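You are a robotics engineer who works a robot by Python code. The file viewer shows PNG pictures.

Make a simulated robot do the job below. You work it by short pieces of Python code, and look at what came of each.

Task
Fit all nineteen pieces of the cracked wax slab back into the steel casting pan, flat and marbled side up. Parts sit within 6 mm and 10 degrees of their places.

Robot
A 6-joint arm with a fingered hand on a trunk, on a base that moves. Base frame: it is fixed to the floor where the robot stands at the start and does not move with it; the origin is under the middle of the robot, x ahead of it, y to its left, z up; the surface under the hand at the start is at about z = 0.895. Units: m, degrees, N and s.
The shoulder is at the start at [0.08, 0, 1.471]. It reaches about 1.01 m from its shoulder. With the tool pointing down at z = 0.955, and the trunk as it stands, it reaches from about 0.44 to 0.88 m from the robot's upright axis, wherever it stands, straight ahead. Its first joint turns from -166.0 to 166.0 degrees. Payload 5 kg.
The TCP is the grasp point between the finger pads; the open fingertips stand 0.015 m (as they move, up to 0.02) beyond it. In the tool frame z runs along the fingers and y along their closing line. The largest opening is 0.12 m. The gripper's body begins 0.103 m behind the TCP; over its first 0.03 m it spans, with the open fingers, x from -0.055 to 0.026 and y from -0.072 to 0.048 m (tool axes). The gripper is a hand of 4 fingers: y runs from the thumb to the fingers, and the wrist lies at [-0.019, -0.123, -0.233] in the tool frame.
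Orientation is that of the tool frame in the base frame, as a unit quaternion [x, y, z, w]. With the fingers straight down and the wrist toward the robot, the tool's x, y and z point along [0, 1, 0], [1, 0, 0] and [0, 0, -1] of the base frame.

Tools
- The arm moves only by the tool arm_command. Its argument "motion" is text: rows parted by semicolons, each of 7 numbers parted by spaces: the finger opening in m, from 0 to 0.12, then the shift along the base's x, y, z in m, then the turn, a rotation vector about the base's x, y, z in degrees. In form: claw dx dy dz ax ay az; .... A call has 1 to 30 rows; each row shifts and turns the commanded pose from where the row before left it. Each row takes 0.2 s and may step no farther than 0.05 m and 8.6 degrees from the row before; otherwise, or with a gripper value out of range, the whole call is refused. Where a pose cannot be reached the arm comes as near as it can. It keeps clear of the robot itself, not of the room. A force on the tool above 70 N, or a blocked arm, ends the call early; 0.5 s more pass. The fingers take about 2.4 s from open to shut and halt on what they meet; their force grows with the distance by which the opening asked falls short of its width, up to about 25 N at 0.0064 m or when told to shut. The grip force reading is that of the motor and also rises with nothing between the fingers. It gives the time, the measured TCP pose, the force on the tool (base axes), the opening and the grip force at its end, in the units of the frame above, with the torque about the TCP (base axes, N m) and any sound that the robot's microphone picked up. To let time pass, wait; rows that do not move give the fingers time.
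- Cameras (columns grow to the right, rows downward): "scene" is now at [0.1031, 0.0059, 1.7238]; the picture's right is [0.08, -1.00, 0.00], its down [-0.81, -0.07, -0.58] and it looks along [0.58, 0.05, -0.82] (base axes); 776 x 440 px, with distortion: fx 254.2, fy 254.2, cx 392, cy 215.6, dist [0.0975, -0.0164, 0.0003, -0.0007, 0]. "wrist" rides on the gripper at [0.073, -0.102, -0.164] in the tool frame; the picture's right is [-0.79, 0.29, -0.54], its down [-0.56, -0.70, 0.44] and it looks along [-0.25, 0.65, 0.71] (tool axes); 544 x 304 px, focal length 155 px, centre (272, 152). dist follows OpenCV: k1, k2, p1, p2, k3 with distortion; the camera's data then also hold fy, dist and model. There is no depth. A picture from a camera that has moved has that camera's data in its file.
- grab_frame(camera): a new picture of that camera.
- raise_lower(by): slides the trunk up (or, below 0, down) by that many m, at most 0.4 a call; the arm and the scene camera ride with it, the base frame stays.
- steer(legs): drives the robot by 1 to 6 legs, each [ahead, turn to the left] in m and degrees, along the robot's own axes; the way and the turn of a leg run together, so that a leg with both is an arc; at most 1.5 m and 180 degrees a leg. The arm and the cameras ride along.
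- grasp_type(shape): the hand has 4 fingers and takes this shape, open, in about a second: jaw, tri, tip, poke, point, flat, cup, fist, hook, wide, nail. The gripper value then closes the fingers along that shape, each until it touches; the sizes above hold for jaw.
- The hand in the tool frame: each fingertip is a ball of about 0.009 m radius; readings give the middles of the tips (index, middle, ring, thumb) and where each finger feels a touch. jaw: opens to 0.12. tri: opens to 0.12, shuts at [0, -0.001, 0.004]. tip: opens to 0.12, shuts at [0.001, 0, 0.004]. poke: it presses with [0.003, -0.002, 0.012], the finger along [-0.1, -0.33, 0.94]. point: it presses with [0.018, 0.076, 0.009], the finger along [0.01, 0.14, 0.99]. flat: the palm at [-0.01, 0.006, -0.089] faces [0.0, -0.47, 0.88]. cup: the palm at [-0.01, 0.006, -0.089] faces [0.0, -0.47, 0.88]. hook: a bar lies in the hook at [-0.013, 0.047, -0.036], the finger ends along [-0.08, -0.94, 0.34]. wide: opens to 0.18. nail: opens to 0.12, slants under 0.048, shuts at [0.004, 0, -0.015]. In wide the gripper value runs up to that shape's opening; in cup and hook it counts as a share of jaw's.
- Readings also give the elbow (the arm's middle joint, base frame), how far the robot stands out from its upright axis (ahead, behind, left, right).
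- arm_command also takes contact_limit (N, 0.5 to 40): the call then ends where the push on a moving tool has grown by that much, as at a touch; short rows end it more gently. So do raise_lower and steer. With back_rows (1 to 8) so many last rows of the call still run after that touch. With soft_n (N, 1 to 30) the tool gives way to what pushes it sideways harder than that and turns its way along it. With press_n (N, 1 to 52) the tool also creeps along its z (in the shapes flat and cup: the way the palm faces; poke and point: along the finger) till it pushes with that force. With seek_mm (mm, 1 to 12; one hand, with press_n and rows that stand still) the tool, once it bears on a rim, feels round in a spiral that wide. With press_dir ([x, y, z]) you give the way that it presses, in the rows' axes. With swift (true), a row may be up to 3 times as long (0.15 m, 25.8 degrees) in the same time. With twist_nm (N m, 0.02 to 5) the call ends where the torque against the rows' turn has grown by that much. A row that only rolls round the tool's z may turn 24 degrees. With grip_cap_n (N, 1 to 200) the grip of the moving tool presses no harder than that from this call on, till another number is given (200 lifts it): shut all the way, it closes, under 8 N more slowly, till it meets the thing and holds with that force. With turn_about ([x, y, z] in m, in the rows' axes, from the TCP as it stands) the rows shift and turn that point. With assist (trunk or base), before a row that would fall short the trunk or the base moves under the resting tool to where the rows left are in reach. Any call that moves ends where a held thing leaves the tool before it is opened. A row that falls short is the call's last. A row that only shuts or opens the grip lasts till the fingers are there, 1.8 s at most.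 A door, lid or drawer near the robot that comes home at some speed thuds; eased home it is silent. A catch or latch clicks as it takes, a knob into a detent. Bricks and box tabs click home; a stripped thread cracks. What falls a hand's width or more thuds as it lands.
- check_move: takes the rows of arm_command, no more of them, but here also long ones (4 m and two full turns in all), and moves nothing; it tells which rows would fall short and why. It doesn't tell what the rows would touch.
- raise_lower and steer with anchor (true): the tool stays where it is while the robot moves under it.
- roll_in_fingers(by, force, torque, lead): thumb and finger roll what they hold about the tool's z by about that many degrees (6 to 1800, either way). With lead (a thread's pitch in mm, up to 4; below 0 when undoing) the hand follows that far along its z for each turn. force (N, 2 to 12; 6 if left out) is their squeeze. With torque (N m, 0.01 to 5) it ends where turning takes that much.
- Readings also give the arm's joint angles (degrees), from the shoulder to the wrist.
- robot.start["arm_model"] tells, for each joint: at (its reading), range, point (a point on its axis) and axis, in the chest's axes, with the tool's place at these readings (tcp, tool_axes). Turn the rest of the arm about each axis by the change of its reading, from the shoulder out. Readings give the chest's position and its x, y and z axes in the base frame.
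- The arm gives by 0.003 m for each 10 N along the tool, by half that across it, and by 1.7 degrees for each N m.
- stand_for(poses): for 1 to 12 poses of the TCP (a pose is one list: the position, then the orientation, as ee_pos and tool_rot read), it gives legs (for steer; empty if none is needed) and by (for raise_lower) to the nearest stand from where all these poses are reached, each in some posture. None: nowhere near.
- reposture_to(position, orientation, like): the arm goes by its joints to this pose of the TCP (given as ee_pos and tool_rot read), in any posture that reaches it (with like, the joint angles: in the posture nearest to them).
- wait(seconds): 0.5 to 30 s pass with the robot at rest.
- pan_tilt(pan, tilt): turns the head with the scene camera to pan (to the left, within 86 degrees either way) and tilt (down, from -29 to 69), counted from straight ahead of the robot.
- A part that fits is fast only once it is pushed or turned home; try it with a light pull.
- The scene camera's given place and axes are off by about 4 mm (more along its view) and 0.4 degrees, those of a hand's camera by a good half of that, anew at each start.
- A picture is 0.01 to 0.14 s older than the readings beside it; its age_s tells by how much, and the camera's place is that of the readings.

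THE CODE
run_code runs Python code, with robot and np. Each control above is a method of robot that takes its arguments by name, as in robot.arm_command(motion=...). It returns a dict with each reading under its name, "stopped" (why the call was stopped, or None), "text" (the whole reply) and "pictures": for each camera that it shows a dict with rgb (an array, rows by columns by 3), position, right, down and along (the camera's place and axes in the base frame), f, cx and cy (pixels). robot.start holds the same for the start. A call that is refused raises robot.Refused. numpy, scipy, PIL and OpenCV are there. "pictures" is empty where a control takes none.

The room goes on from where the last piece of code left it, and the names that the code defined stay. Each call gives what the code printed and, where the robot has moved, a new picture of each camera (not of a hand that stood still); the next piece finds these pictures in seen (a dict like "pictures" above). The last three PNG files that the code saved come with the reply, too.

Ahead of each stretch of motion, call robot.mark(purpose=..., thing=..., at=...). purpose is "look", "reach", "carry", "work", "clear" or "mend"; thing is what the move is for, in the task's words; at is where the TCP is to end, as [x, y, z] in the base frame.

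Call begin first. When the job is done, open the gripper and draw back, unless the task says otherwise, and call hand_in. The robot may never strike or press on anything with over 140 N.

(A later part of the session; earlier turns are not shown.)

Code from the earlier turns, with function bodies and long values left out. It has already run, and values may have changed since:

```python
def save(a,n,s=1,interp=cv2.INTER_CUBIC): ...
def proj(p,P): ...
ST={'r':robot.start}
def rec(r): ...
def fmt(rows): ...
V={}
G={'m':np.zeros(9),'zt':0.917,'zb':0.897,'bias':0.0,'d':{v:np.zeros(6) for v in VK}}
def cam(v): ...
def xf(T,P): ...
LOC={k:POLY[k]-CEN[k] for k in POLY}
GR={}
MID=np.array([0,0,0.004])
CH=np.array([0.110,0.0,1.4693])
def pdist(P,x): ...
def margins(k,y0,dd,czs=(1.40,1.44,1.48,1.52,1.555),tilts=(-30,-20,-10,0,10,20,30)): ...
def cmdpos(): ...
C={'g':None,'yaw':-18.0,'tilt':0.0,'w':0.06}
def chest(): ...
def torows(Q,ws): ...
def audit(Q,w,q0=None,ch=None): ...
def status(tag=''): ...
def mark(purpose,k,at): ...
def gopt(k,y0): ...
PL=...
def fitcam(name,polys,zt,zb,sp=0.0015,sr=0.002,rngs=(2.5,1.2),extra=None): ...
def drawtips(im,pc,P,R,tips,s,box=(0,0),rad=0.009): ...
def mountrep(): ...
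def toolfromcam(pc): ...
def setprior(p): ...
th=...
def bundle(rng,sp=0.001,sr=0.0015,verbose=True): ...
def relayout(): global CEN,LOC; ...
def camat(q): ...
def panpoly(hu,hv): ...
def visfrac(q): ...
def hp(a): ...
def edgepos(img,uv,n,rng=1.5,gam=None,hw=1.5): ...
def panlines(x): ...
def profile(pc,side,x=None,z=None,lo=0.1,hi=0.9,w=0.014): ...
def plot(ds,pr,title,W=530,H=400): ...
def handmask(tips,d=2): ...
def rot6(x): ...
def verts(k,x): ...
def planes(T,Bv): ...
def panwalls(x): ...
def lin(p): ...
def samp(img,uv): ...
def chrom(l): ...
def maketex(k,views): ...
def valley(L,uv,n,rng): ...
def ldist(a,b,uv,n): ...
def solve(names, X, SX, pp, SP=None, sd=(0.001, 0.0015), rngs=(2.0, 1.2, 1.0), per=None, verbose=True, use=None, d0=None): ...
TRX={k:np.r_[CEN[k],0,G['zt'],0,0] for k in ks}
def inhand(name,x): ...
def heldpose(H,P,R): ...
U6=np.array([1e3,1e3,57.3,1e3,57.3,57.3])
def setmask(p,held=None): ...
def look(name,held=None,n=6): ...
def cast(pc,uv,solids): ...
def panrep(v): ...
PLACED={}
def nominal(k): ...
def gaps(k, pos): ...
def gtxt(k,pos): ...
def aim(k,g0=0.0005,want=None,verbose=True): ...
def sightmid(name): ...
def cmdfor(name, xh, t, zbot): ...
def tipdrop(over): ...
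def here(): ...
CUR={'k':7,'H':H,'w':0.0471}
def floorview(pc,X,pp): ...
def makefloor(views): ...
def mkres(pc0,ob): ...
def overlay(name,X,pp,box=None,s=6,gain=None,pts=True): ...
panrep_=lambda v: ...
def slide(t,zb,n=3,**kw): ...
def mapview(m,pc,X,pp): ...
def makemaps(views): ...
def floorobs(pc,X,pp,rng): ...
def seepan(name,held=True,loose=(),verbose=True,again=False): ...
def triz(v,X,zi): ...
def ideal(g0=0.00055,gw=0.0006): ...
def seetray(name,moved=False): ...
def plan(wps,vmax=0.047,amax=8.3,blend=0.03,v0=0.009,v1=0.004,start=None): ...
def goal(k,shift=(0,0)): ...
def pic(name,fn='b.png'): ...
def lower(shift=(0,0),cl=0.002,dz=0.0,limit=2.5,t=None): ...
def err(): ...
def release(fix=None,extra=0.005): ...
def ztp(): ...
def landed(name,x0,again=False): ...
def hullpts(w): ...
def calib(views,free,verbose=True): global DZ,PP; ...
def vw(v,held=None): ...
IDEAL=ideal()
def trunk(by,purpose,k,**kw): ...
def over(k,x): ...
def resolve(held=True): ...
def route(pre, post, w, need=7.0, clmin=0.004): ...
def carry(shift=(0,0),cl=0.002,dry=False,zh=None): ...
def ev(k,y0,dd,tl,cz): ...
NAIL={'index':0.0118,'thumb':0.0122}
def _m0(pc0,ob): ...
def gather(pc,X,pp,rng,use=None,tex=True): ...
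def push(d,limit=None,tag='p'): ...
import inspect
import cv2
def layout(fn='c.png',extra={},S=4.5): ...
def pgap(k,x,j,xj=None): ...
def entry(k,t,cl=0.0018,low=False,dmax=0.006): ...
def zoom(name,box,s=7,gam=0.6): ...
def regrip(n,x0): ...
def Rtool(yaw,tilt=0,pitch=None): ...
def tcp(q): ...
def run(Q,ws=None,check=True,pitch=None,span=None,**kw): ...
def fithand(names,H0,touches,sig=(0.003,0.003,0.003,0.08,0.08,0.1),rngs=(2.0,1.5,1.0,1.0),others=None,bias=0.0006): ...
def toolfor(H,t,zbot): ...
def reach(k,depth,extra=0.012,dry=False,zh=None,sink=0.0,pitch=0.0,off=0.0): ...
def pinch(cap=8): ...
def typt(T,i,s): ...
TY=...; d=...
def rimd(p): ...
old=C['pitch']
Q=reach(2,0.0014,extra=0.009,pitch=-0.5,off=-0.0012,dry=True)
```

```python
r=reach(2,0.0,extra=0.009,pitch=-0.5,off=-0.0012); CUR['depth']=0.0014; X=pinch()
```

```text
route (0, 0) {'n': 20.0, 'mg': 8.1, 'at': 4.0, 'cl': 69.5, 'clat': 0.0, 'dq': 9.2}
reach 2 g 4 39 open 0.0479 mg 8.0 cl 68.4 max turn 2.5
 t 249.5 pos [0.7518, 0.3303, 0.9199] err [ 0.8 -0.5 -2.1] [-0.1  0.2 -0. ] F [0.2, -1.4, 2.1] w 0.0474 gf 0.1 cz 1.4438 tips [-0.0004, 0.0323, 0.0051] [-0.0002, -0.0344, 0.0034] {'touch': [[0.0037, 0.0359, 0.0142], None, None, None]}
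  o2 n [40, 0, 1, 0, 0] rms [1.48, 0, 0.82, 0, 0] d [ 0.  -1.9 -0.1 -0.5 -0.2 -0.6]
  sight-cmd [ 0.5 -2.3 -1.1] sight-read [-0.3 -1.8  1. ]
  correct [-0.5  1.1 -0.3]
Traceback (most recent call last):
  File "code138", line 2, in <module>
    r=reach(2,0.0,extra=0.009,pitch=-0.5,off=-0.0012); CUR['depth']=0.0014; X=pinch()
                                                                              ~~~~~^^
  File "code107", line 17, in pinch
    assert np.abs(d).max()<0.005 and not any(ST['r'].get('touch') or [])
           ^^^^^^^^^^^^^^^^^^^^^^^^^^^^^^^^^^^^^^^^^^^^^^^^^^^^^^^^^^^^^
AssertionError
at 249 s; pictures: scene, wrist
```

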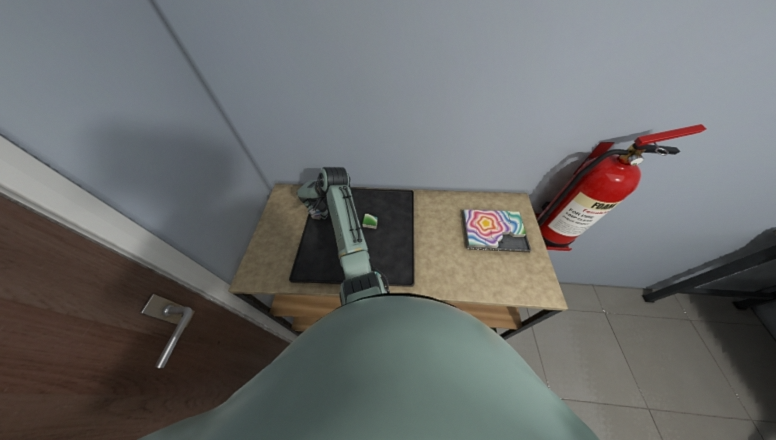

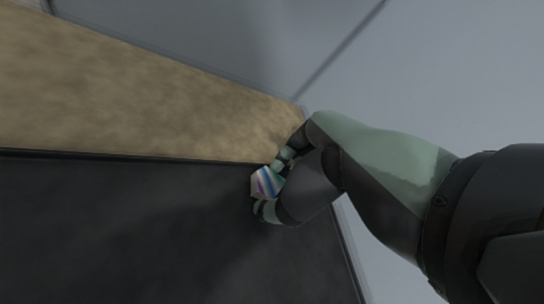

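```python
n='o2'; X=dict(TRX)
for it in range(2): solve([n],X,{},None,sd=(0.0012,0.002),rngs=(2.0,1.2,1.0))
print(((sightmid(n)-V[n]['C'][:3])*1e3).round(1),sightmid(n).round(4))
im=overlay(n,X,None,(220,130,330,240),7).copy()
for i in range(4):
    P=typt(TY,i,np.linspace(-1,1,200))[0]; ok=(P-cam(n)['position'])@cam(n)['along']>0.03
    for u in (proj(cam(n),P[ok])-[220,130]+0.5)*7:
        if 0<u[0]<770 and 0<u[1]<770: cv2.circle(im,(int(u[0]),int(u[1])),1,(0,255,255),-1)
save(im,'a.png')
P,R=toolfromcam(cam(n)); print((P+R@np.array([0.0037,0.0359,0.0142])).round(4),rimd((P+R@np.array([0.0037,0.0359,0.0142]))[:2]),inhand(n,TRX[2])[0])
```

```text
o2 n [43, 0, 1, 0, 0] rms [1.11, 0, 0.82, 0, 0] d [-0.2 -2.1  0.2 -0.5 -0.7 -1. ]
  o2 n [44, 0, 1, 0, 0] rms [1.15, 0, 0.82, 0, 0] d [-0.2 -2.1  0.2 -0.5 -0.6 -1. ]
[ 0.3 -2.5 -0.8] [0.7514 0.3283 0.9172]
[0.7662 0.3613 0.9072] 0.0040751077036669525 [0.00092349 0.00375755 0.00317469]
at 249 s; pictures: a.png
```

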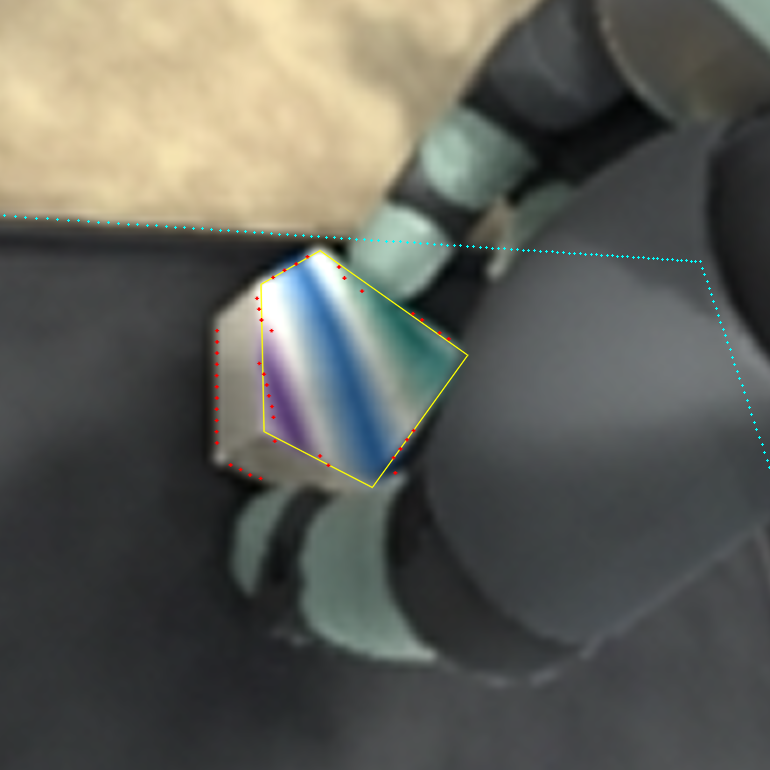

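```python
def shut(cap=8,d=None):
    k=CUR['k']; h=here(); c=h.copy(); mark('reach',k,tcp(c)[0])
    if d is not None: c[:3]+=d; r=run(np.array([h,c,c]),ws=[C['w'],0.0],grip_cap_n=cap)
    else: r=run(np.array([h,h]),ws=0.0,grip_cap_n=cap)
    status(); n='g%d'%k; look(n,k); G['d'][n]=G['d']['o%d'%k].copy(); X=dict(TRX); d0={n:G['d']['o%d'%k].copy()}
    X,SO,_=solve([n],X,{k:[0.003,0.003,0.08,0,0,0]},None,sd=(0.0005,0.001),rngs=(4,2.5,1.2,1.0),d0=d0)
    print('  sight-cmd',((sightmid(n)-V[n]['C'][:3])*1e3).round(1),'sight-read',((toolfromcam(cam(n))[0]-V[n]['ee'])*1e3).round(1),'piece moved',((X[k]-TRX[k])*U6)[:3].round(2),'+-',(SO[k]*U6)[:3].round(2))
    CUR['H']=inhand(n,X[k]); CUR['x']=X[k]; CUR['view']=n; Rt=Rtool(0,C['tilt']); tips=ST['r']['fingertips']; tc=ST['r'].get('touch')
    gc=CUR['H'][0]+CUR['H'][1]@np.r_[CUR['g']['c'],0]
    print('  in hand',(CUR['H'][0]*1e3).round(1),'grasp centre y',round(gc[1]*1e3,1),'touch mid y',round((tc[0][1]+tc[3][1])*500,1),'depth index, thumb',[round(float((Rt@(CUR['H'][0]-np.array(tips[i])))[2])*1e3,1) for i in (0,3)])
    save(overlay(n,X,None,(220,130,330,240),7),'a.png'); CUR['tray']=TRX.pop(k); return X
X=shut()
```

```text
t 250.6 pos [0.7502, 0.3307, 0.9204] err [-0.8 -0.1 -1.6] [-0.1  0.2 -0. ] F [0.8, 0.1, 1.0] w 0.0363 gf 7.7 cz 1.4437 tips [0.0003, 0.0261, 0.0049] [0.0004, -0.0275, 0.0031] {'mean force': [-0.27, -0.08, 0.05], 'touch': [[0.0009, 0.0204, 0.0043], None, None, [0.0009, -0.0191, 0.0029]]}
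  g2 n [36, 0, 1, 0, 0] rms [1.12, 0, 0.79, 0, 0] d [-0.2 -2.1  0.3 -0.5 -0.7 -1. ]
  sight-cmd [-0.5 -2.3 -0.5] sight-read [ 0.4 -2.2  1.2] piece moved [-0.14  0.03  1.08] +- [0.6  0.61 0.42]
  in hand [0.3 3.9 3.6] grasp centre y 2.4 touch mid y 0.7 depth index, thumb [1.2, -0.2]
at 251 s; pictures: scene, wrist, a.png
```

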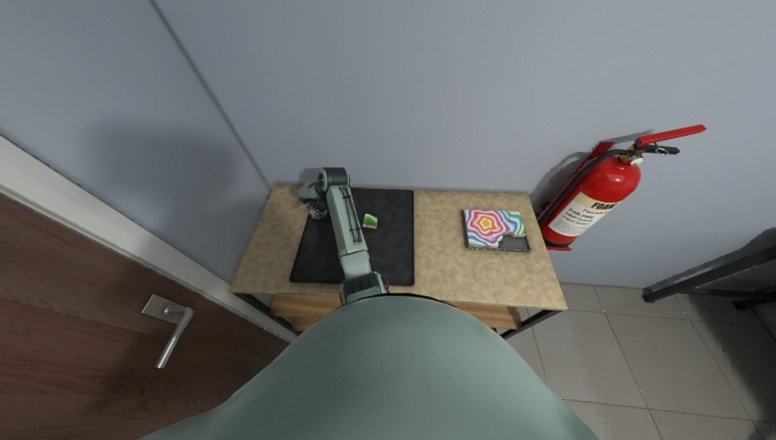

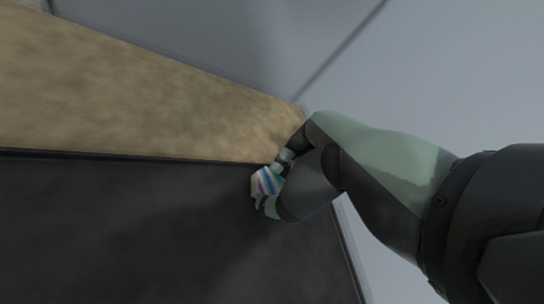

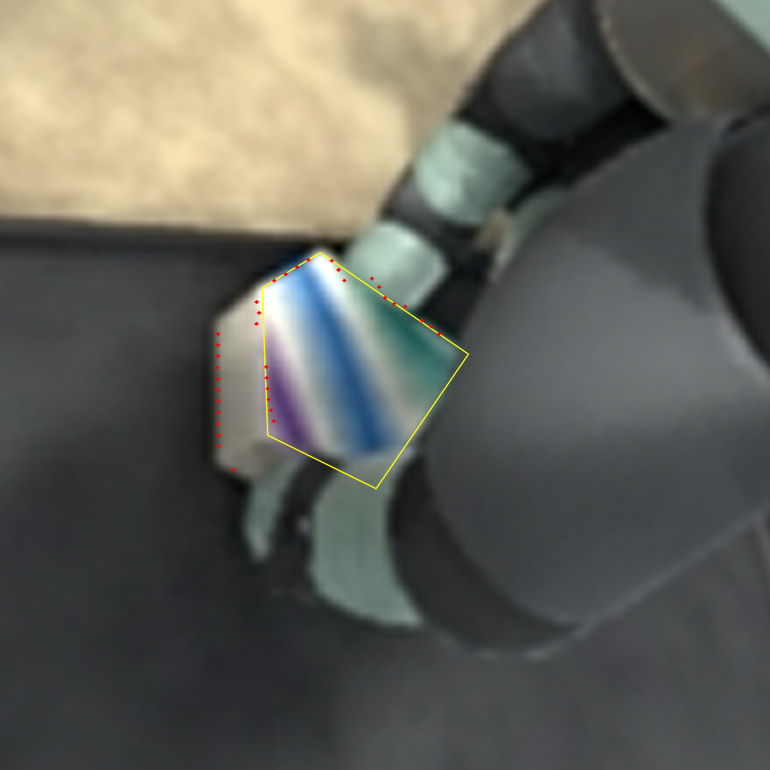

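```python
H=fithand(['g2'],CUR['H'],[ST['r']['touch']],sig=(0.002,0.002,0.0012,0.005,0.005,0.03),rngs=(1.5,1.0))
CUR['H']=H; CUR['x']=heldpose(H,*toolfromcam(cam('g2'))); CUR['turn']=-161; OFFP=np.array([0.0003,-0.0012,0.0015])
print(gtxt(2,{**PLACED,2:IDEAL[2]}))
Q=carry(shift=(0.0008,0.0012),dry=True)
if audit(Q,CUR['w'])['mg']>2: X=carry(shift=(0.0008,0.0012))
```

```text
in hand [0.5 3.  2.4] d [ 0.2 -0.9 -1.2  0.1  0.1  0. ] +- [0.3 0.3 0.4 0.2 0.3 0.4] touch res [0.4 1. ] n [36] cost 25.4
{16: (0.9, 1.9), 6: (2.5, 1.8), 13: (0.9, 0.7)}
entry [-2.5 -1.2] {16: (2.6, 3.6), 6: (2.8, 2.0), 13: (2.2, 2.0)} {}
  release underside 0.9176 {'thumb': {6}}
  route (0, 0) {'n': 25.0, 'mg': 15.6, 'at': 23.0, 'cl': 74.5, 'clat': 0.0, 'dq': 5.8}
carry 2 [   0.6973   -0.3598    0.9439 -102.7272    0.    ]
entry [-2.5 -1.2] {16: (2.6, 3.6), 6: (2.8, 2.0), 13: (2.2, 2.0)} {}
  release underside 0.9176 {'thumb': {6}}
  route (0, 0) {'n': 25.0, 'mg': 15.6, 'at': 23.0, 'cl': 74.5, 'clat': 0.0, 'dq': 5.8}
carry 2 [   0.6973   -0.3598    0.9439 -102.7272    0.    ]
 t 256.1 pos [0.6961, -0.3613, 0.9476] err [-1.2 -1.5 -0.3] [0.3 0.  0.1] F [-0.6, 0.4, 0.3] w 0.036 gf 7.9 cz 1.4437 tips [0.0003, 0.0261, 0.0049] [0.0004, -0.0275, 0.0031] {'touch': [[0.0011, 0.0196, 0.0056], None, None, [0.0014, -0.0185, 0.0035]]}
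  c2 n [225, 396, 15, 48, 7] rms [1.55, 0.83, 0.56, 0.91, 4.2] d [ 0.   1.6 -0.7 -0.7  1.6  0.3]
  moved {5: [0.1, 0.5, 0.2], 15: [-0.2, 0.3, -0.2], 17: [0.3, 0.2, -0.9], 19: [-0.3, 0.2, 0.3], 18: [0.2, -0.1, 0.6], 3: [-0.3, -0.3, -0.4], 16: [0.1, -0.4, 0.6], 6: [-0.1, -0.4, -0.1]}
  slip [ 0.11 -0.02 -0.19  0.    0.06 -0.13] tilt [ 0.2 -0.1] under 0.9269
  gaps {16: (3.4, 4.1), 6: (2.9, 2.2), 13: (2.1, 1.9)}
  sight-cmd [-0.8  0.7 -0.7] sight-read [ 0.4  2.2 -0.3]
at 256 s; pictures: scene, wrist, b.png
```

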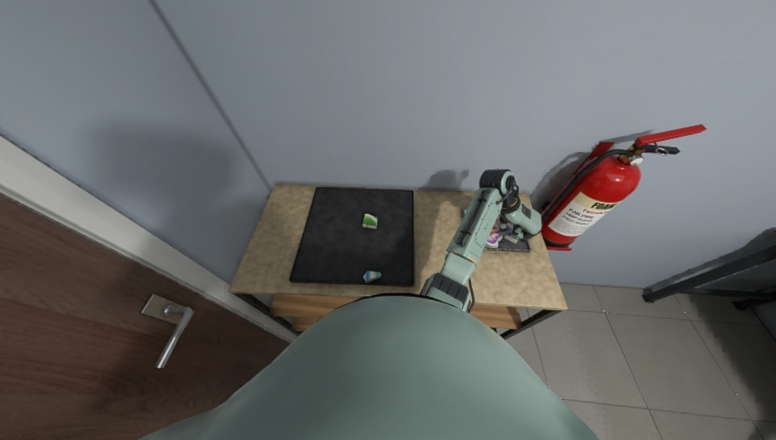

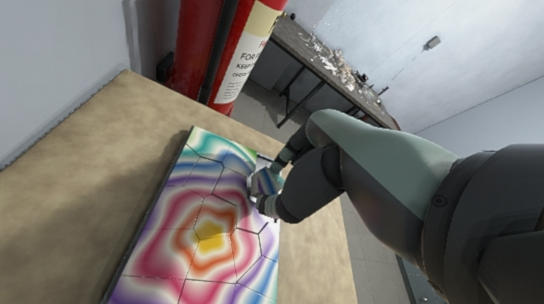

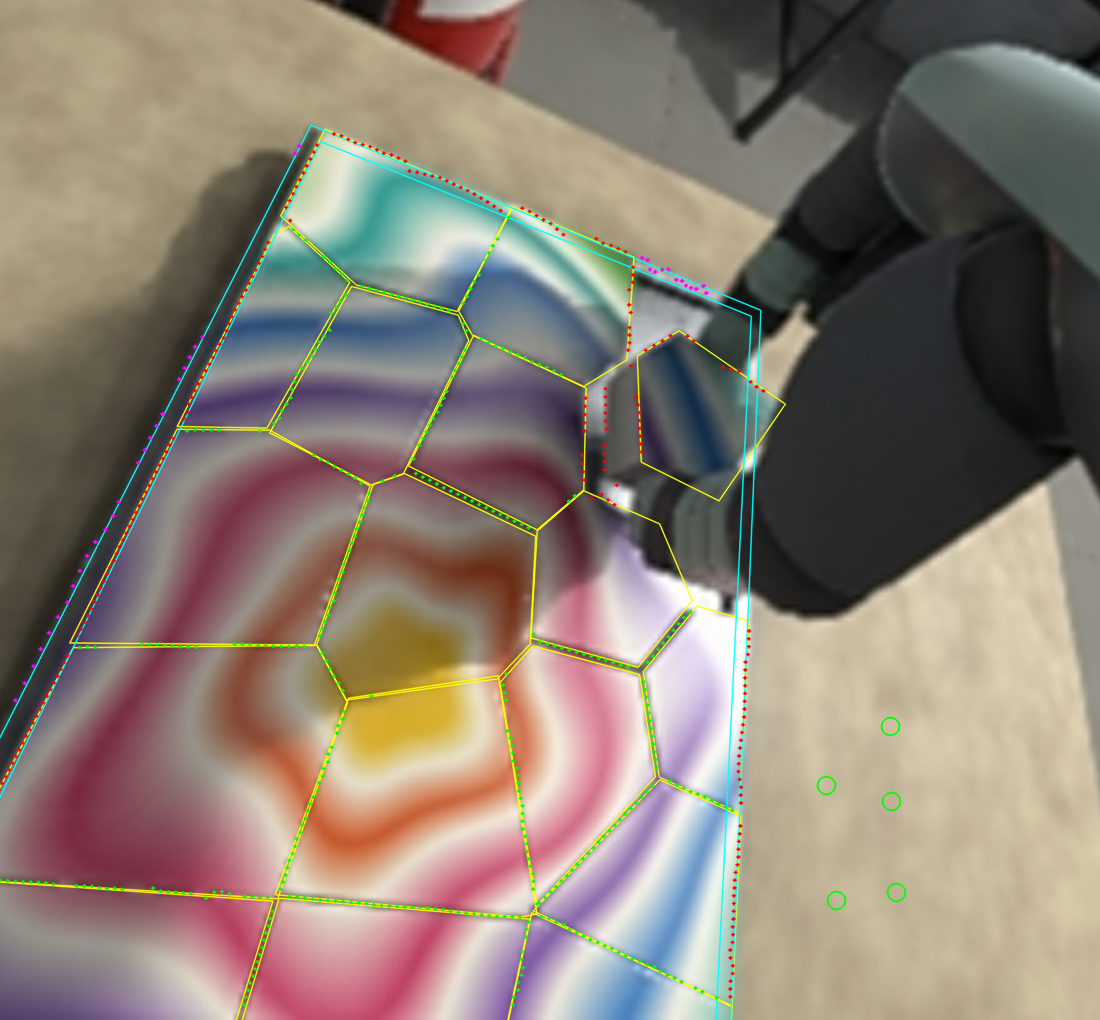

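```python
X=lower(shift=(0.0012,0.0016),dz=0.0005); resolve()
```

```text
entry [-3.3 -2. ] {16: (3.3, 4.0), 6: (2.7, 2.0), 13: (2.2, 2.0)} {}
  underside 0.9181 {'thumb': {6}} gaps at goal {16: (-0.3, 0.3), 6: (0.3, -0.4), 13: (1.0, 0.8)}
 t 257.4 pos [0.6998, -0.3595, 0.9384] err [-0.9 -1.9 -0.7] [ 0.1 -0.1 -0.3] F [-0.2, -0.7, -0.8] w 0.036 gf 8.0 cz 1.4437 tips [0.0003, 0.0261, 0.0049] [0.0004, -0.0275, 0.0031] {'touch': [[0.0017, 0.0197, 0.005], None, None, [0.0017, -0.0193, 0.0031]]}
  s2 n [224, 402, 15, 58, 7] rms [1.55, 0.74, 0.59, 0.68, 4.41] d [-0.5  1.1 -0.7 -0.9  2.   0.6]
  moved {16: [0.2, 0.1, -1.0], 6: [0.2, -0.6, 0.2], 9: [-0.3, -0.4, -0.5], 13: [0.1, -0.3, -0.1]}
  slip [ 0.13 -0.14  0.14 -0.01 -0.03  0.05] tilt [0. 0.] under 0.918
  gaps {16: (0.2, 1.2), 6: (0.7, -0.2), 13: (1.0, 0.8)}
  sight-cmd [-1.3 -0.  -0.7] sight-read [-0.3  1.8 -0. ]
  to go x,y,turn,z [0.4 0.8 0.3 0. ]
  pushed by contact {17: [-0.3, 0.1, 0.2]}
at 257 s; pictures: scene, wrist, b.png
```

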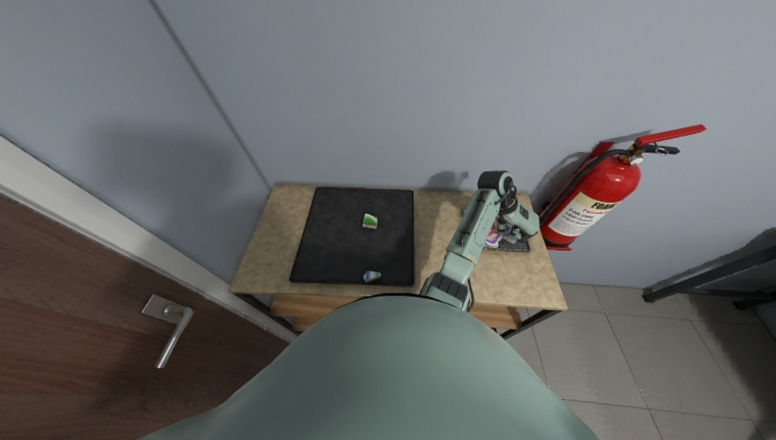

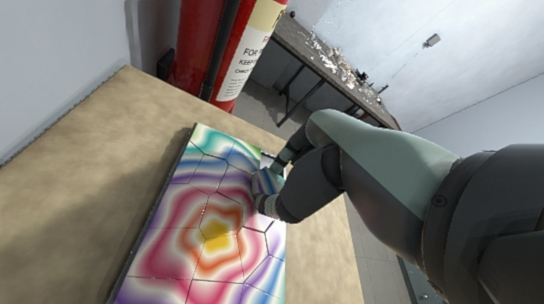

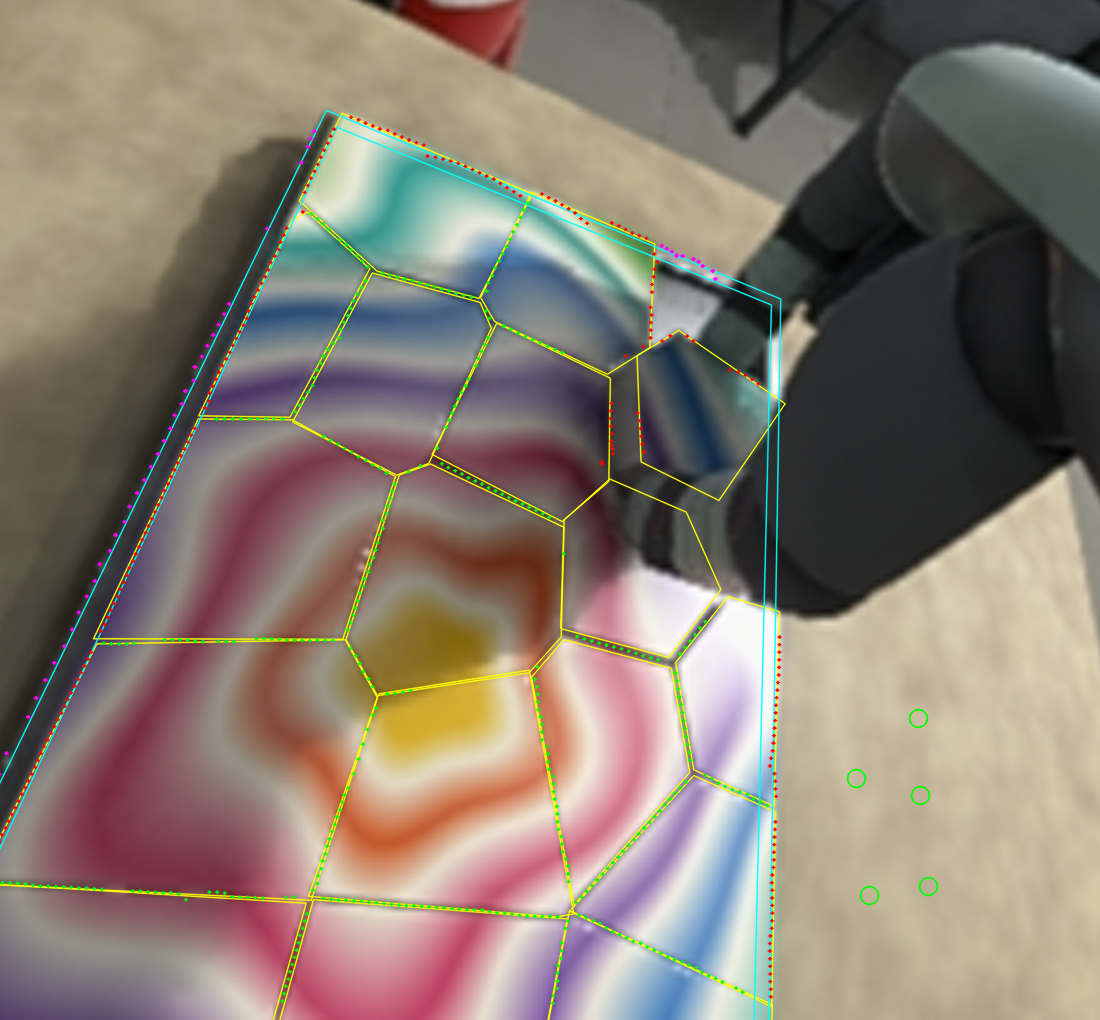

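```python
X=release()
```

```text
t 258.9 pos [0.6998, -0.3596, 0.9386] err [-0.9 -2.  -0.5] [ 0.3 -0.1 -0.3] F [1.0, 1.2, 0.5] w 0.0433 gf 0.2 cz 1.4437 tips [0.0002, 0.0296, 0.0046] [-0.0004, -0.0319, 0.0025] {'mean force': [-0.1, -0.11, -0.03]}
  r2 n [232, 402, 16, 60, 7] rms [1.51, 0.8, 0.6, 0.76, 4.41] d [-0.6  1.1 -0.4 -1.   1.6  0.7]
  moved {16: [0.3, 0.0, -0.2]}
  sight-cmd [-1.2 -0.1 -0.4] sight-read [-0.3  1.9  0.1]
  landed 2 shift [-0.7  0.1 -0.5] free fit dz,tilt [-0.7  2.5  1.2] +- [1.8 1.5 1.4] gaps {16: (1.2, 2.1), 6: (0.7, -0.3), 13: (1.7, 1.3)} off nominal [1.3 2.3] -1.0
at 259 s; pictures: scene, wrist, b.png
```

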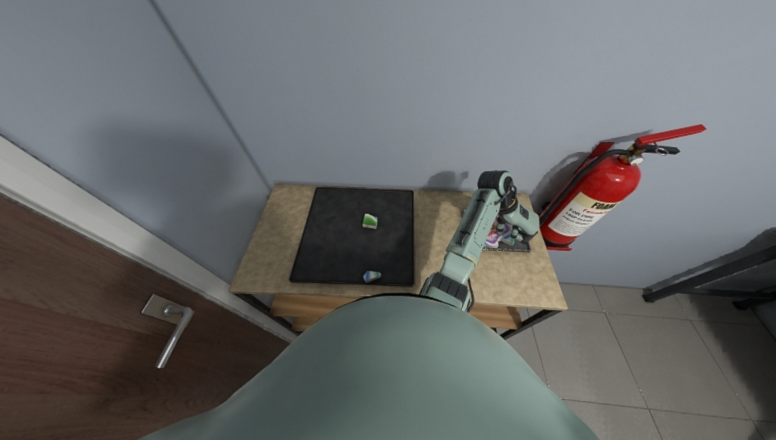

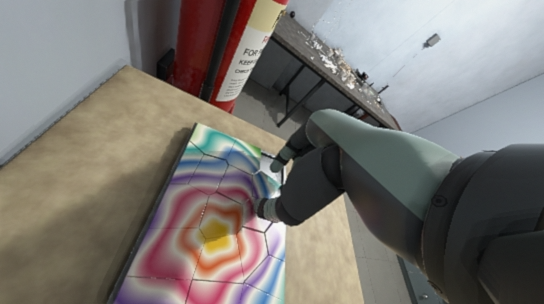

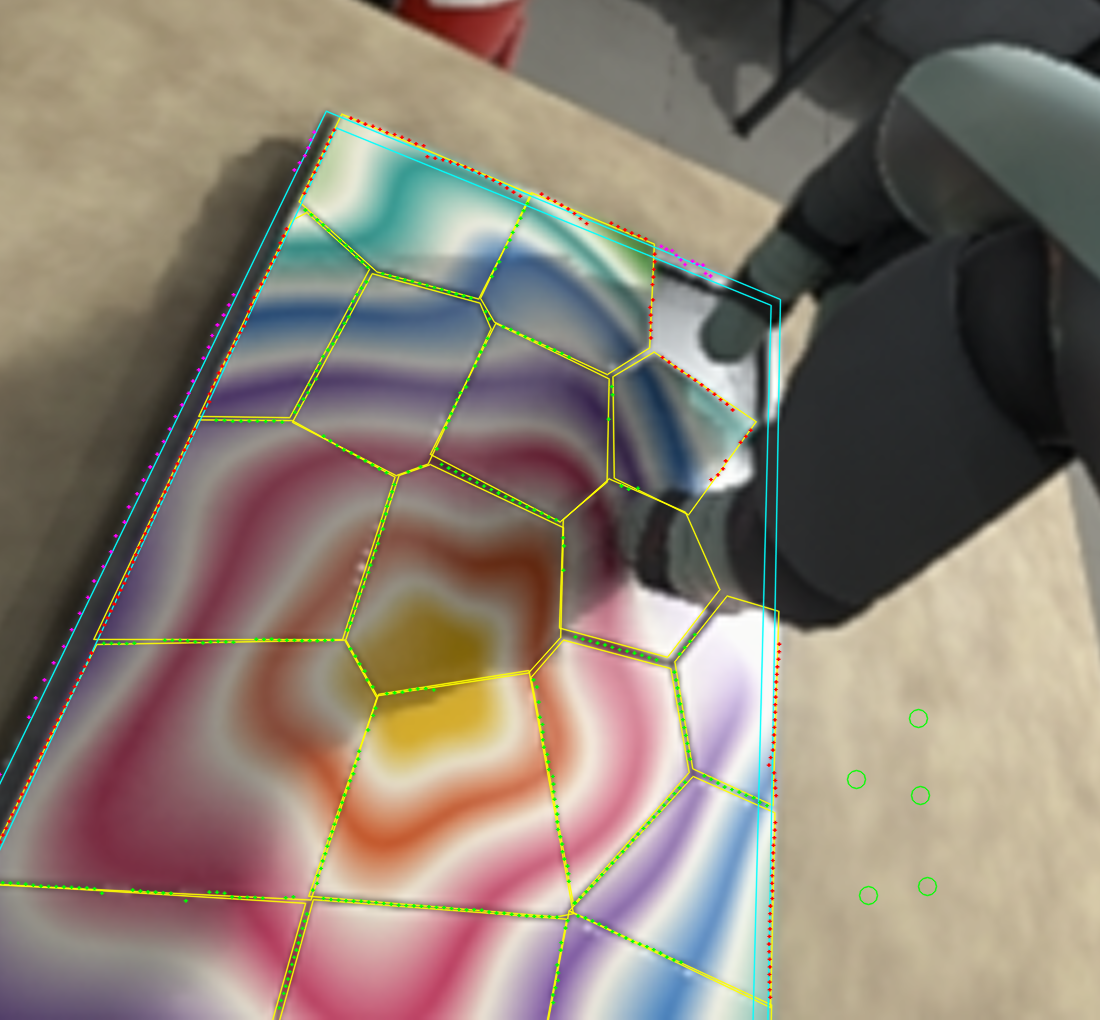

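```python
r=trunk(0.045,'clear',2)
X=seepan('u2',held=False,loose=[2,6,16,13]); pic('u2')
for k in (2,6,9,13,16): print(k,gtxt(k,PLACED))
for k in TRX: print(k,gtxt(k,{**{j:IDEAL[j] for j in TRX},**PLACED}))
print([(g['phi'],round(g['ang']),round(g['off']*1e3,1),round(g['vd']*1e3),round(g['w']*1e3),g['e']) for g in GR[14] if g['cost']<24])
print([round(rimd(p)*1e3,1) for p in xf(TRX[14][:3],LOC[14])], ev(14,12,-25,0,chest()[2]))
```

```text
trunk 0.0435 None
 t 260.1 pos [0.6997, -0.3594, 0.983] err [-0.3  0.2 -0.9] [ 0.3 -0.1 -0.3] F [-0.4, 0.4, -0.3] w 0.0434 gf 0.0 cz 1.4872 tips [-0.0001, 0.0304, 0.0056] [-0.0004, -0.0319, 0.0025] {}
  u2 n [175, 361, 16, 83, 9] rms [1.31, 0.87, 0.46, 0.69, 4.15] d [-0.1  1.5 -0.6  0.1  1.5  0.1]
  moved {6: [-0.4, 0.3, 0.2], 2: [-0.3, 0.4, 0.1]}
  sight-cmd [-0.5  1.7 -0.9] sight-read [-0.2  1.4 -0. ]
2 {16: (1.3, 2.2), 6: (0.6, -0.5), 13: (2.1, 1.7)}
6 {1: (0.3, 0.1), 19: (1.9, 2.0), 16: (0.1, 0.6), 9: (1.6, 2.1), 2: (-0.5, 0.6)}
9 {19: (1.5, 1.2), 8: (1.3, 1.2), 6: (2.1, 1.6), 'front': (3.4, 2.6)}
13 {3: (1.3, 1.3), 16: (0.2, 1.0), 10: (-0.2, 0.3), 2: (1.7, 2.1), 'right': (3.1, 3.0)}
16 {1: (2.1, 0.9), 3: (0.5, -0.5), 6: (0.6, 0.1), 13: (1.0, 0.2), 2: (2.2, 1.3)}
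11 {14: (0.3, 0.3), 13: (1.1, 1.1), 2: (1.9, 2.7), 'right': (1.9, 2.5), 'front': (2.6, 3.2)}
14 {11: (0.3, 0.3), 6: (1.7, 1.3), 9: (1.1, 1.5), 2: (0.1, 0.2), 'front': (3.2, 2.3)}
[(9, 20, np.float64(0.4), 13, 24, (3, 1)), (12, 17, np.float64(0.4), 11, 24, (3, 1)), (15, 22, np.float64(0.5), 10, 24, (3, 1))]
[np.float64(20.3), np.float64(4.7), np.float64(29.0), np.float64(34.8), np.float64(39.1)] 19/13 41/37 cl 323 136
at 260 s; pictures: scene, wrist, b.png
```

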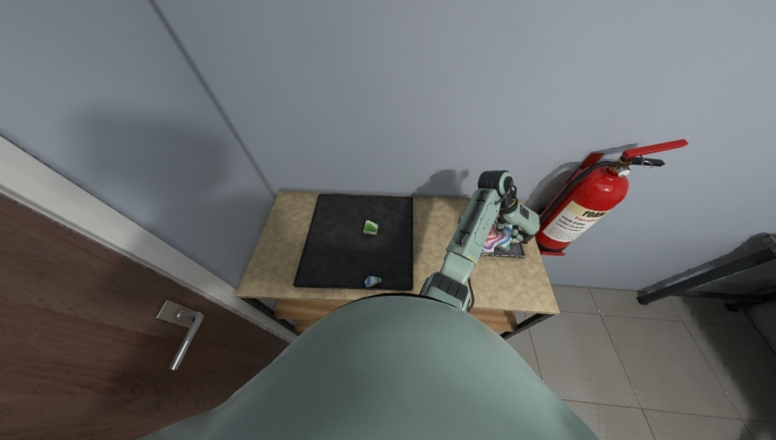

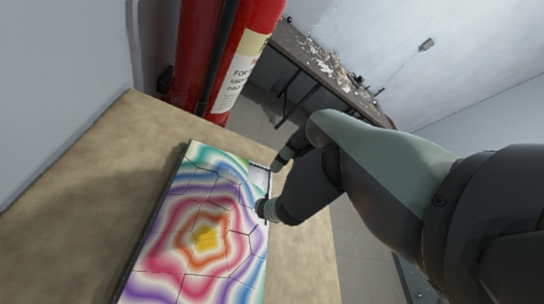

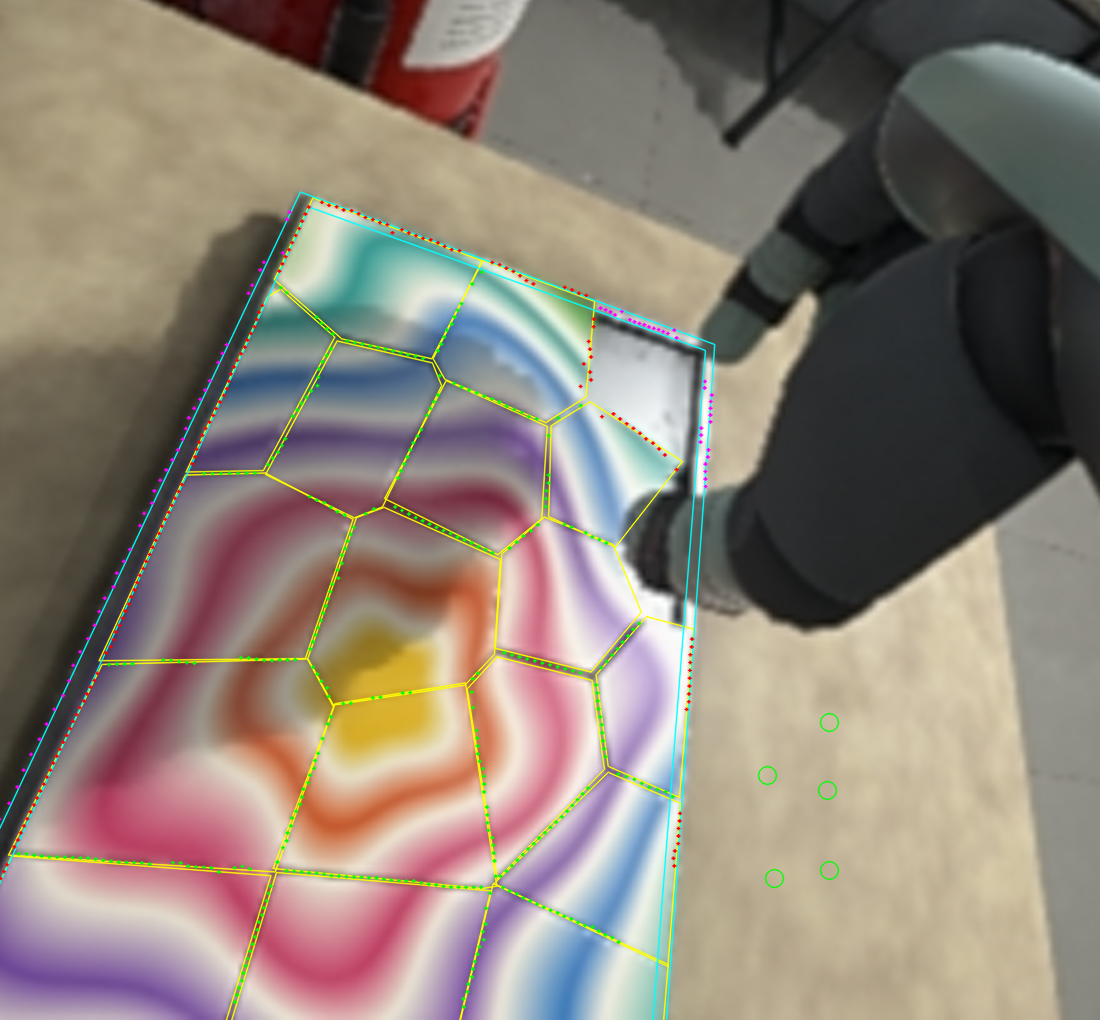

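```python
print([(k,round(gopt(k,PL[k][0])['ang'])) for k in PL])
OFFT=np.array([0.001,0.0,0]); r=reach(14,-0.0008,extra=0.009,pitch=0.5,off=0.0008); CUR['depth']=0.0003
n='o14'; X=seetray(n); solve([n],X,{},None,sd=(0.0012,0.002),rngs=(1.5,1.0))
d=np.r_[xf(TRX[14][:3],CUR['g']['c'])+CUR['off'],G['zt']-CUR['depth']]-sightmid(n); print('correct',(d*1e3).round(1),sightmid(n).round(4))
def rimpic(n,X):
    im=overlay(n,X,None,(220,130,330,240),7).copy()
    for i in range(4):
        P=typt(TY,i,np.linspace(-1,1,200))[0]; ok=(P-cam(n)['position'])@cam(n)['along']>0.03
        for u in (proj(cam(n),P[ok])-[220,130]+0.5)*7:
            if 0<u[0]<770 and 0<u[1]<770: cv2.circle(im,(int(u[0]),int(u[1])),1,(0,255,255),-1)
    save(im,'a.png')
rimpic(n,X); P,R=toolfromcam(cam(n)); th=P+R@np.array(ST['r']['fingertips'][3]); print('thumb',th.round(4),rimd(th[:2]))
```

```text
[(7, 2), (15, 3), (12, 9), (5, 2), (17, 11), (8, 2), (19, 3), (4, 13), (1, 13), (9, 7), (6, 1), (18, 5), (3, 4), (16, 3), (14, 17), (2, 4), (13, 4), (10, 7), (11, 2)]
  route (0, 0) {'n': 19.0, 'mg': 13.3, 'at': 16.0, 'cl': 99.2, 'clat': 0.0, 'dq': 7.0}
reach 14 g 17 24 open 0.0327 mg 13.3 cl 98.5 max turn 7.99
CHECK: would fall short: row 14, 15, 16, 17, 18, 19 (row 14: the arm would meet the robot's body; short by 0.016 m and 4.0 degrees; the last pose is in reach with the trunk moved by -0.1 m; with assist the robot looks for a place from which the rows are in reach)
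fingertips at the last pose, as now bent (base frame): [[0.554, 0.101, 0.917], [0.523, 0.083, 0.979], [0.524, 0.061, 0.988], [0.493, 0.088, 0.92]]
Traceback (most recent call last):
  File "code145", line 3, in <module>
    OFFT=np.array([0.001,0.0,0]); r=reach(14,-0.0008,extra=0.009,pitch=0.5,off=0.0008); CUR['depth']=0.0003
                                    ~~~~~^^^^^^^^^^^^^^^^^^^^^^^^^^^^^^^^^^^^^^^^^^^^^
  File "code107", line 12, in reach
    CUR.clear(); CUR.update(k=k,g=g,w=g['w'],depth=depth,off=off*u); mark('reach',k,tcp(Q6[-1])[0]-[0,0,sink]); r=run(Q,ws,pitch=pitch,span=sp); status()
                                                                                                                  ~~~^^^^^^^^^^^^^^^^^^^^^^^^^^
  File "code97", line 10, in run
    try: r=_run0(Q,ws,check,**kw)
           ~~~~~^^^^^^^^^^^^^^^^^
  File "code67", line 12, in run
    if 'every row is in reach' not in c['text']: print('CHECK:',c['text']); raise RuntimeError('falls short')
                                                                            ^^^^^^^^^^^^^^^^^^^^^^^^^^^^^^^^^
RuntimeError: falls short
at 260 s; pictures: scene, wrist
```

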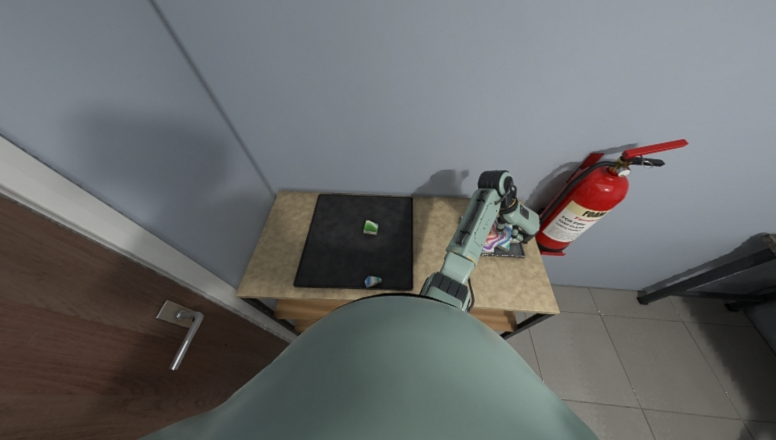

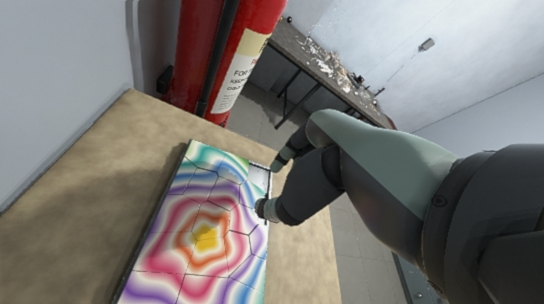

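```python
g=gopt(14,12); a=xf(TRX[14][:3],g['c'])
def test14(tl,p,y0=12,dx=0.0,dz=0.0,zh=0.947):
    h=here(); Q=plan([np.r_[a+[dx,0],zh+dz,y0,tl],np.r_[a+[dx,0],0.917+dz,y0,tl]],blend=0.025); Q6=np.c_[Q,np.interp(np.arange(len(Q)),(2,len(Q)-4),[C['pitch'],p])]
    t=robot.check_move(motion=fmt(torows(Q6,0.033)))['text'].split('\n')[0]; au=audit(Q6,0.033); return ('OK' if 'every row' in t else t[18:150]),au['mg'],au['q'].round()
for tl in (-20,-10,0,10,20):
    for p in (0,4):
        print(tl,p,test14(tl,p))
for dx in (0.02,0.04): print('dx',dx,test14(0,0,dx=dx))
for dz in (0.03,0.06,0.1,-0.04): print('dz',dz,test14(0,0,dz=dz))
```

```text
-20 0 ("row 15, 16, 17, 18, 19 (row 15: the arm would meet the robot's body; short by 0.018 m and 4.0 degrees; the last pose is in reach wit", np.float64(17.3), array([-33., -19.,   0., 125., -29., -76.,  14.]))
-20 4 ("row 19 (row 19: the arm would meet the robot's body; short by 0.006 m and 0.0 degrees; the last pose is in reach with the trunk move", np.float64(17.8), array([-33., -17.,   0., 125., -28., -82.,  12.]))
-10 0 ("row 14, 15, 16, 17, 18, 19 (row 14: the arm would meet the robot's body; short by 0.017 m and 4.0 degrees; the last pose is in reach", np.float64(15.0), array([-24., -21.,   0., 128., -16., -72.,   9.]))
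-10 4 ("row 16, 17, 18, 19 (row 16: the arm would meet the robot's body; short by 0.017 m and 4.0 degrees; the last pose is in reach with th", np.float64(15.8), array([-23., -18.,   0., 127., -15., -78.,   7.]))
0 0 ("row 14, 15, 16, 17, 18, 19 (row 14: the arm would meet the robot's body; short by 0.03 m and 7.0 degrees; the last pose is in reach ", np.float64(14.4), array([-13., -22.,   0., 128.,  -1., -69.,   1.]))
0 4 ("row 15, 16, 17, 18, 19 (row 15: the arm would meet the robot's body; short by 0.01 m and 2.0 degrees; the last pose is in reach with", np.float64(15.1), array([-13., -19.,   0., 128.,  -1., -76.,   1.]))
10 0 ("row 13, 14, 15, 16, 17, 18, 19 (row 13: the arm would meet the robot's body; short by 0.022 m and 5.0 degrees; the last pose is in r", np.float64(15.3), array([ -3., -22.,   0., 127.,  14., -70.,  -6.]))
10 4 ("row 15, 16, 17, 18, 19 (row 15: the arm would meet the robot's body; short by 0.017 m and 4.0 degrees; the last pose is in reach wit", np.float64(16.0), array([ -3., -19.,   0., 126.,  14., -76.,  -5.]))
20 0 ("row 12, 13, 14, 15, 16, 17, 18, 19 (row 12: the arm would meet the robot's body; short by 0.013 m and 3.0 degrees; the last pose is ", np.float64(17.1), array([  7., -20.,   0., 124.,  28., -73., -13.]))
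20 4 ("row 14, 15, 16, 17, 18, 19 (row 14: the arm would meet the robot's body; short by 0.028 m and 7.0 degrees; the last pose is in reach", np.float64(17.8), array([  6., -18.,   0., 123.,  27., -78., -11.]))
dx 0.02 ("row 15, 16, 17, 18, 19 (row 15: the arm would meet the robot's body; short by 0.01 m and 2.0 degrees; the last pose is in reach with", np.float64(16.4), array([-12., -19.,   0., 126.,  -0., -70.,   0.]))
dx 0.04 ('OK', np.float64(17.8), array([-11., -16.,   0., 124.,   0., -71.,  -1.]))
dz 0.03 ("row 14, 15, 16, 17, 18, 19 (row 14: the arm would meet the robot's body; short by 0.008 m and 2.0 degrees; the last pose is in reach", np.float64(10.3), array([-13., -21.,   0., 133.,  -1., -75.,   1.]))
dz 0.06 ("row 16, 17, 18, 19 (row 16: the arm would meet the robot's body; short by 0.013 m and 3.0 degrees; the last pose is in reach with th", np.float64(6.5), array([-13., -19.,   0., 137.,  -1., -81.,   1.]))
dz 0.1 ('OK', np.float64(1.8), array([-13., -16.,   0., 142.,  -1., -89.,   1.]))
dz -0.04 ("row 13, 14, 15, 16, 17, 18, 19 (row 13: the arm would meet the robot's body; short by 0.013 m and 3.0 degrees; the last pose is in r", np.float64(17.8), array([-13., -22.,   0., 122.,  -1., -62.,   1.]))
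at 260 s; pictures: scene, wrist
```

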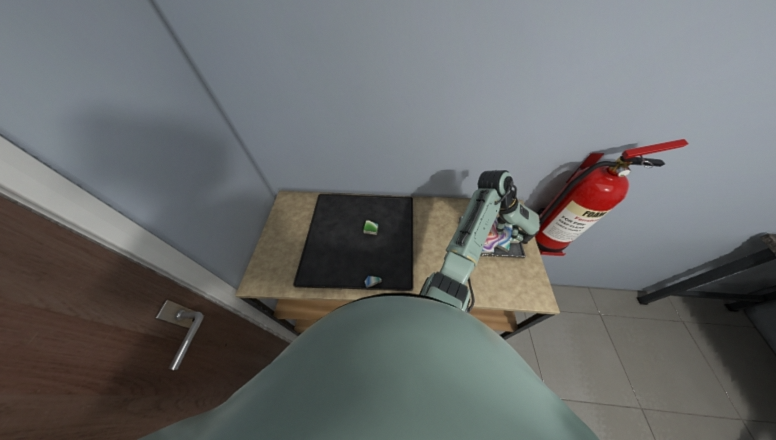

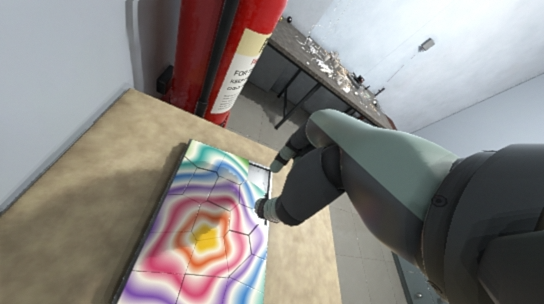

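```python
r0=ST['r']; print(r0['robot x, y, heading'],r0['chest position'],r0['chest axes'],here())
mark('reach',14,tcp(here())[0]+[-0.05,0,0]); r=rec(robot.steer(legs=[[-0.05,0]])); print(r['stopped'],r['robot x, y, heading'],r['chest position'],r['chest axes'])
C['yaw']+=r['robot x, y, heading'][2]-r0['robot x, y, heading'][2]; C['g']=cmdpos()+Rtool(C['yaw'],C['tilt'])@MID; status(); print(here())
CUR['k']=2; bak={j:x.copy() for j,x in PLACED.items()}; X=seepan('v2',held=False); pic('v2'); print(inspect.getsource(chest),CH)
```

```text
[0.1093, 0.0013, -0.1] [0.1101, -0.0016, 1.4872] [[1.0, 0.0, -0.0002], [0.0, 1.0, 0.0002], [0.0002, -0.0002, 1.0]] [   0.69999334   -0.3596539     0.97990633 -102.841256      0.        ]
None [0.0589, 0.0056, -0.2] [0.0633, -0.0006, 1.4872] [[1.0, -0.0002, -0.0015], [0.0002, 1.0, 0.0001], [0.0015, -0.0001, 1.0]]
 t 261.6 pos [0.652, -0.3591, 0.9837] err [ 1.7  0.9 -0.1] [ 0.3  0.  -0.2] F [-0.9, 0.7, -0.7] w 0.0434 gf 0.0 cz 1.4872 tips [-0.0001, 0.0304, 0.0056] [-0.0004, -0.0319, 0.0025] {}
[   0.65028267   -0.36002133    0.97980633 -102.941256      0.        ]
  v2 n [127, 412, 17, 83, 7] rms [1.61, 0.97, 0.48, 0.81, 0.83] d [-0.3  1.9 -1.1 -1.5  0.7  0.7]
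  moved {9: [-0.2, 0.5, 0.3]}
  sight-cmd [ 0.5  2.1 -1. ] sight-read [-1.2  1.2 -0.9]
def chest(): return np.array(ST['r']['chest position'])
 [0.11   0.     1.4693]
at 262 s; pictures: scene, wrist, b.png
```

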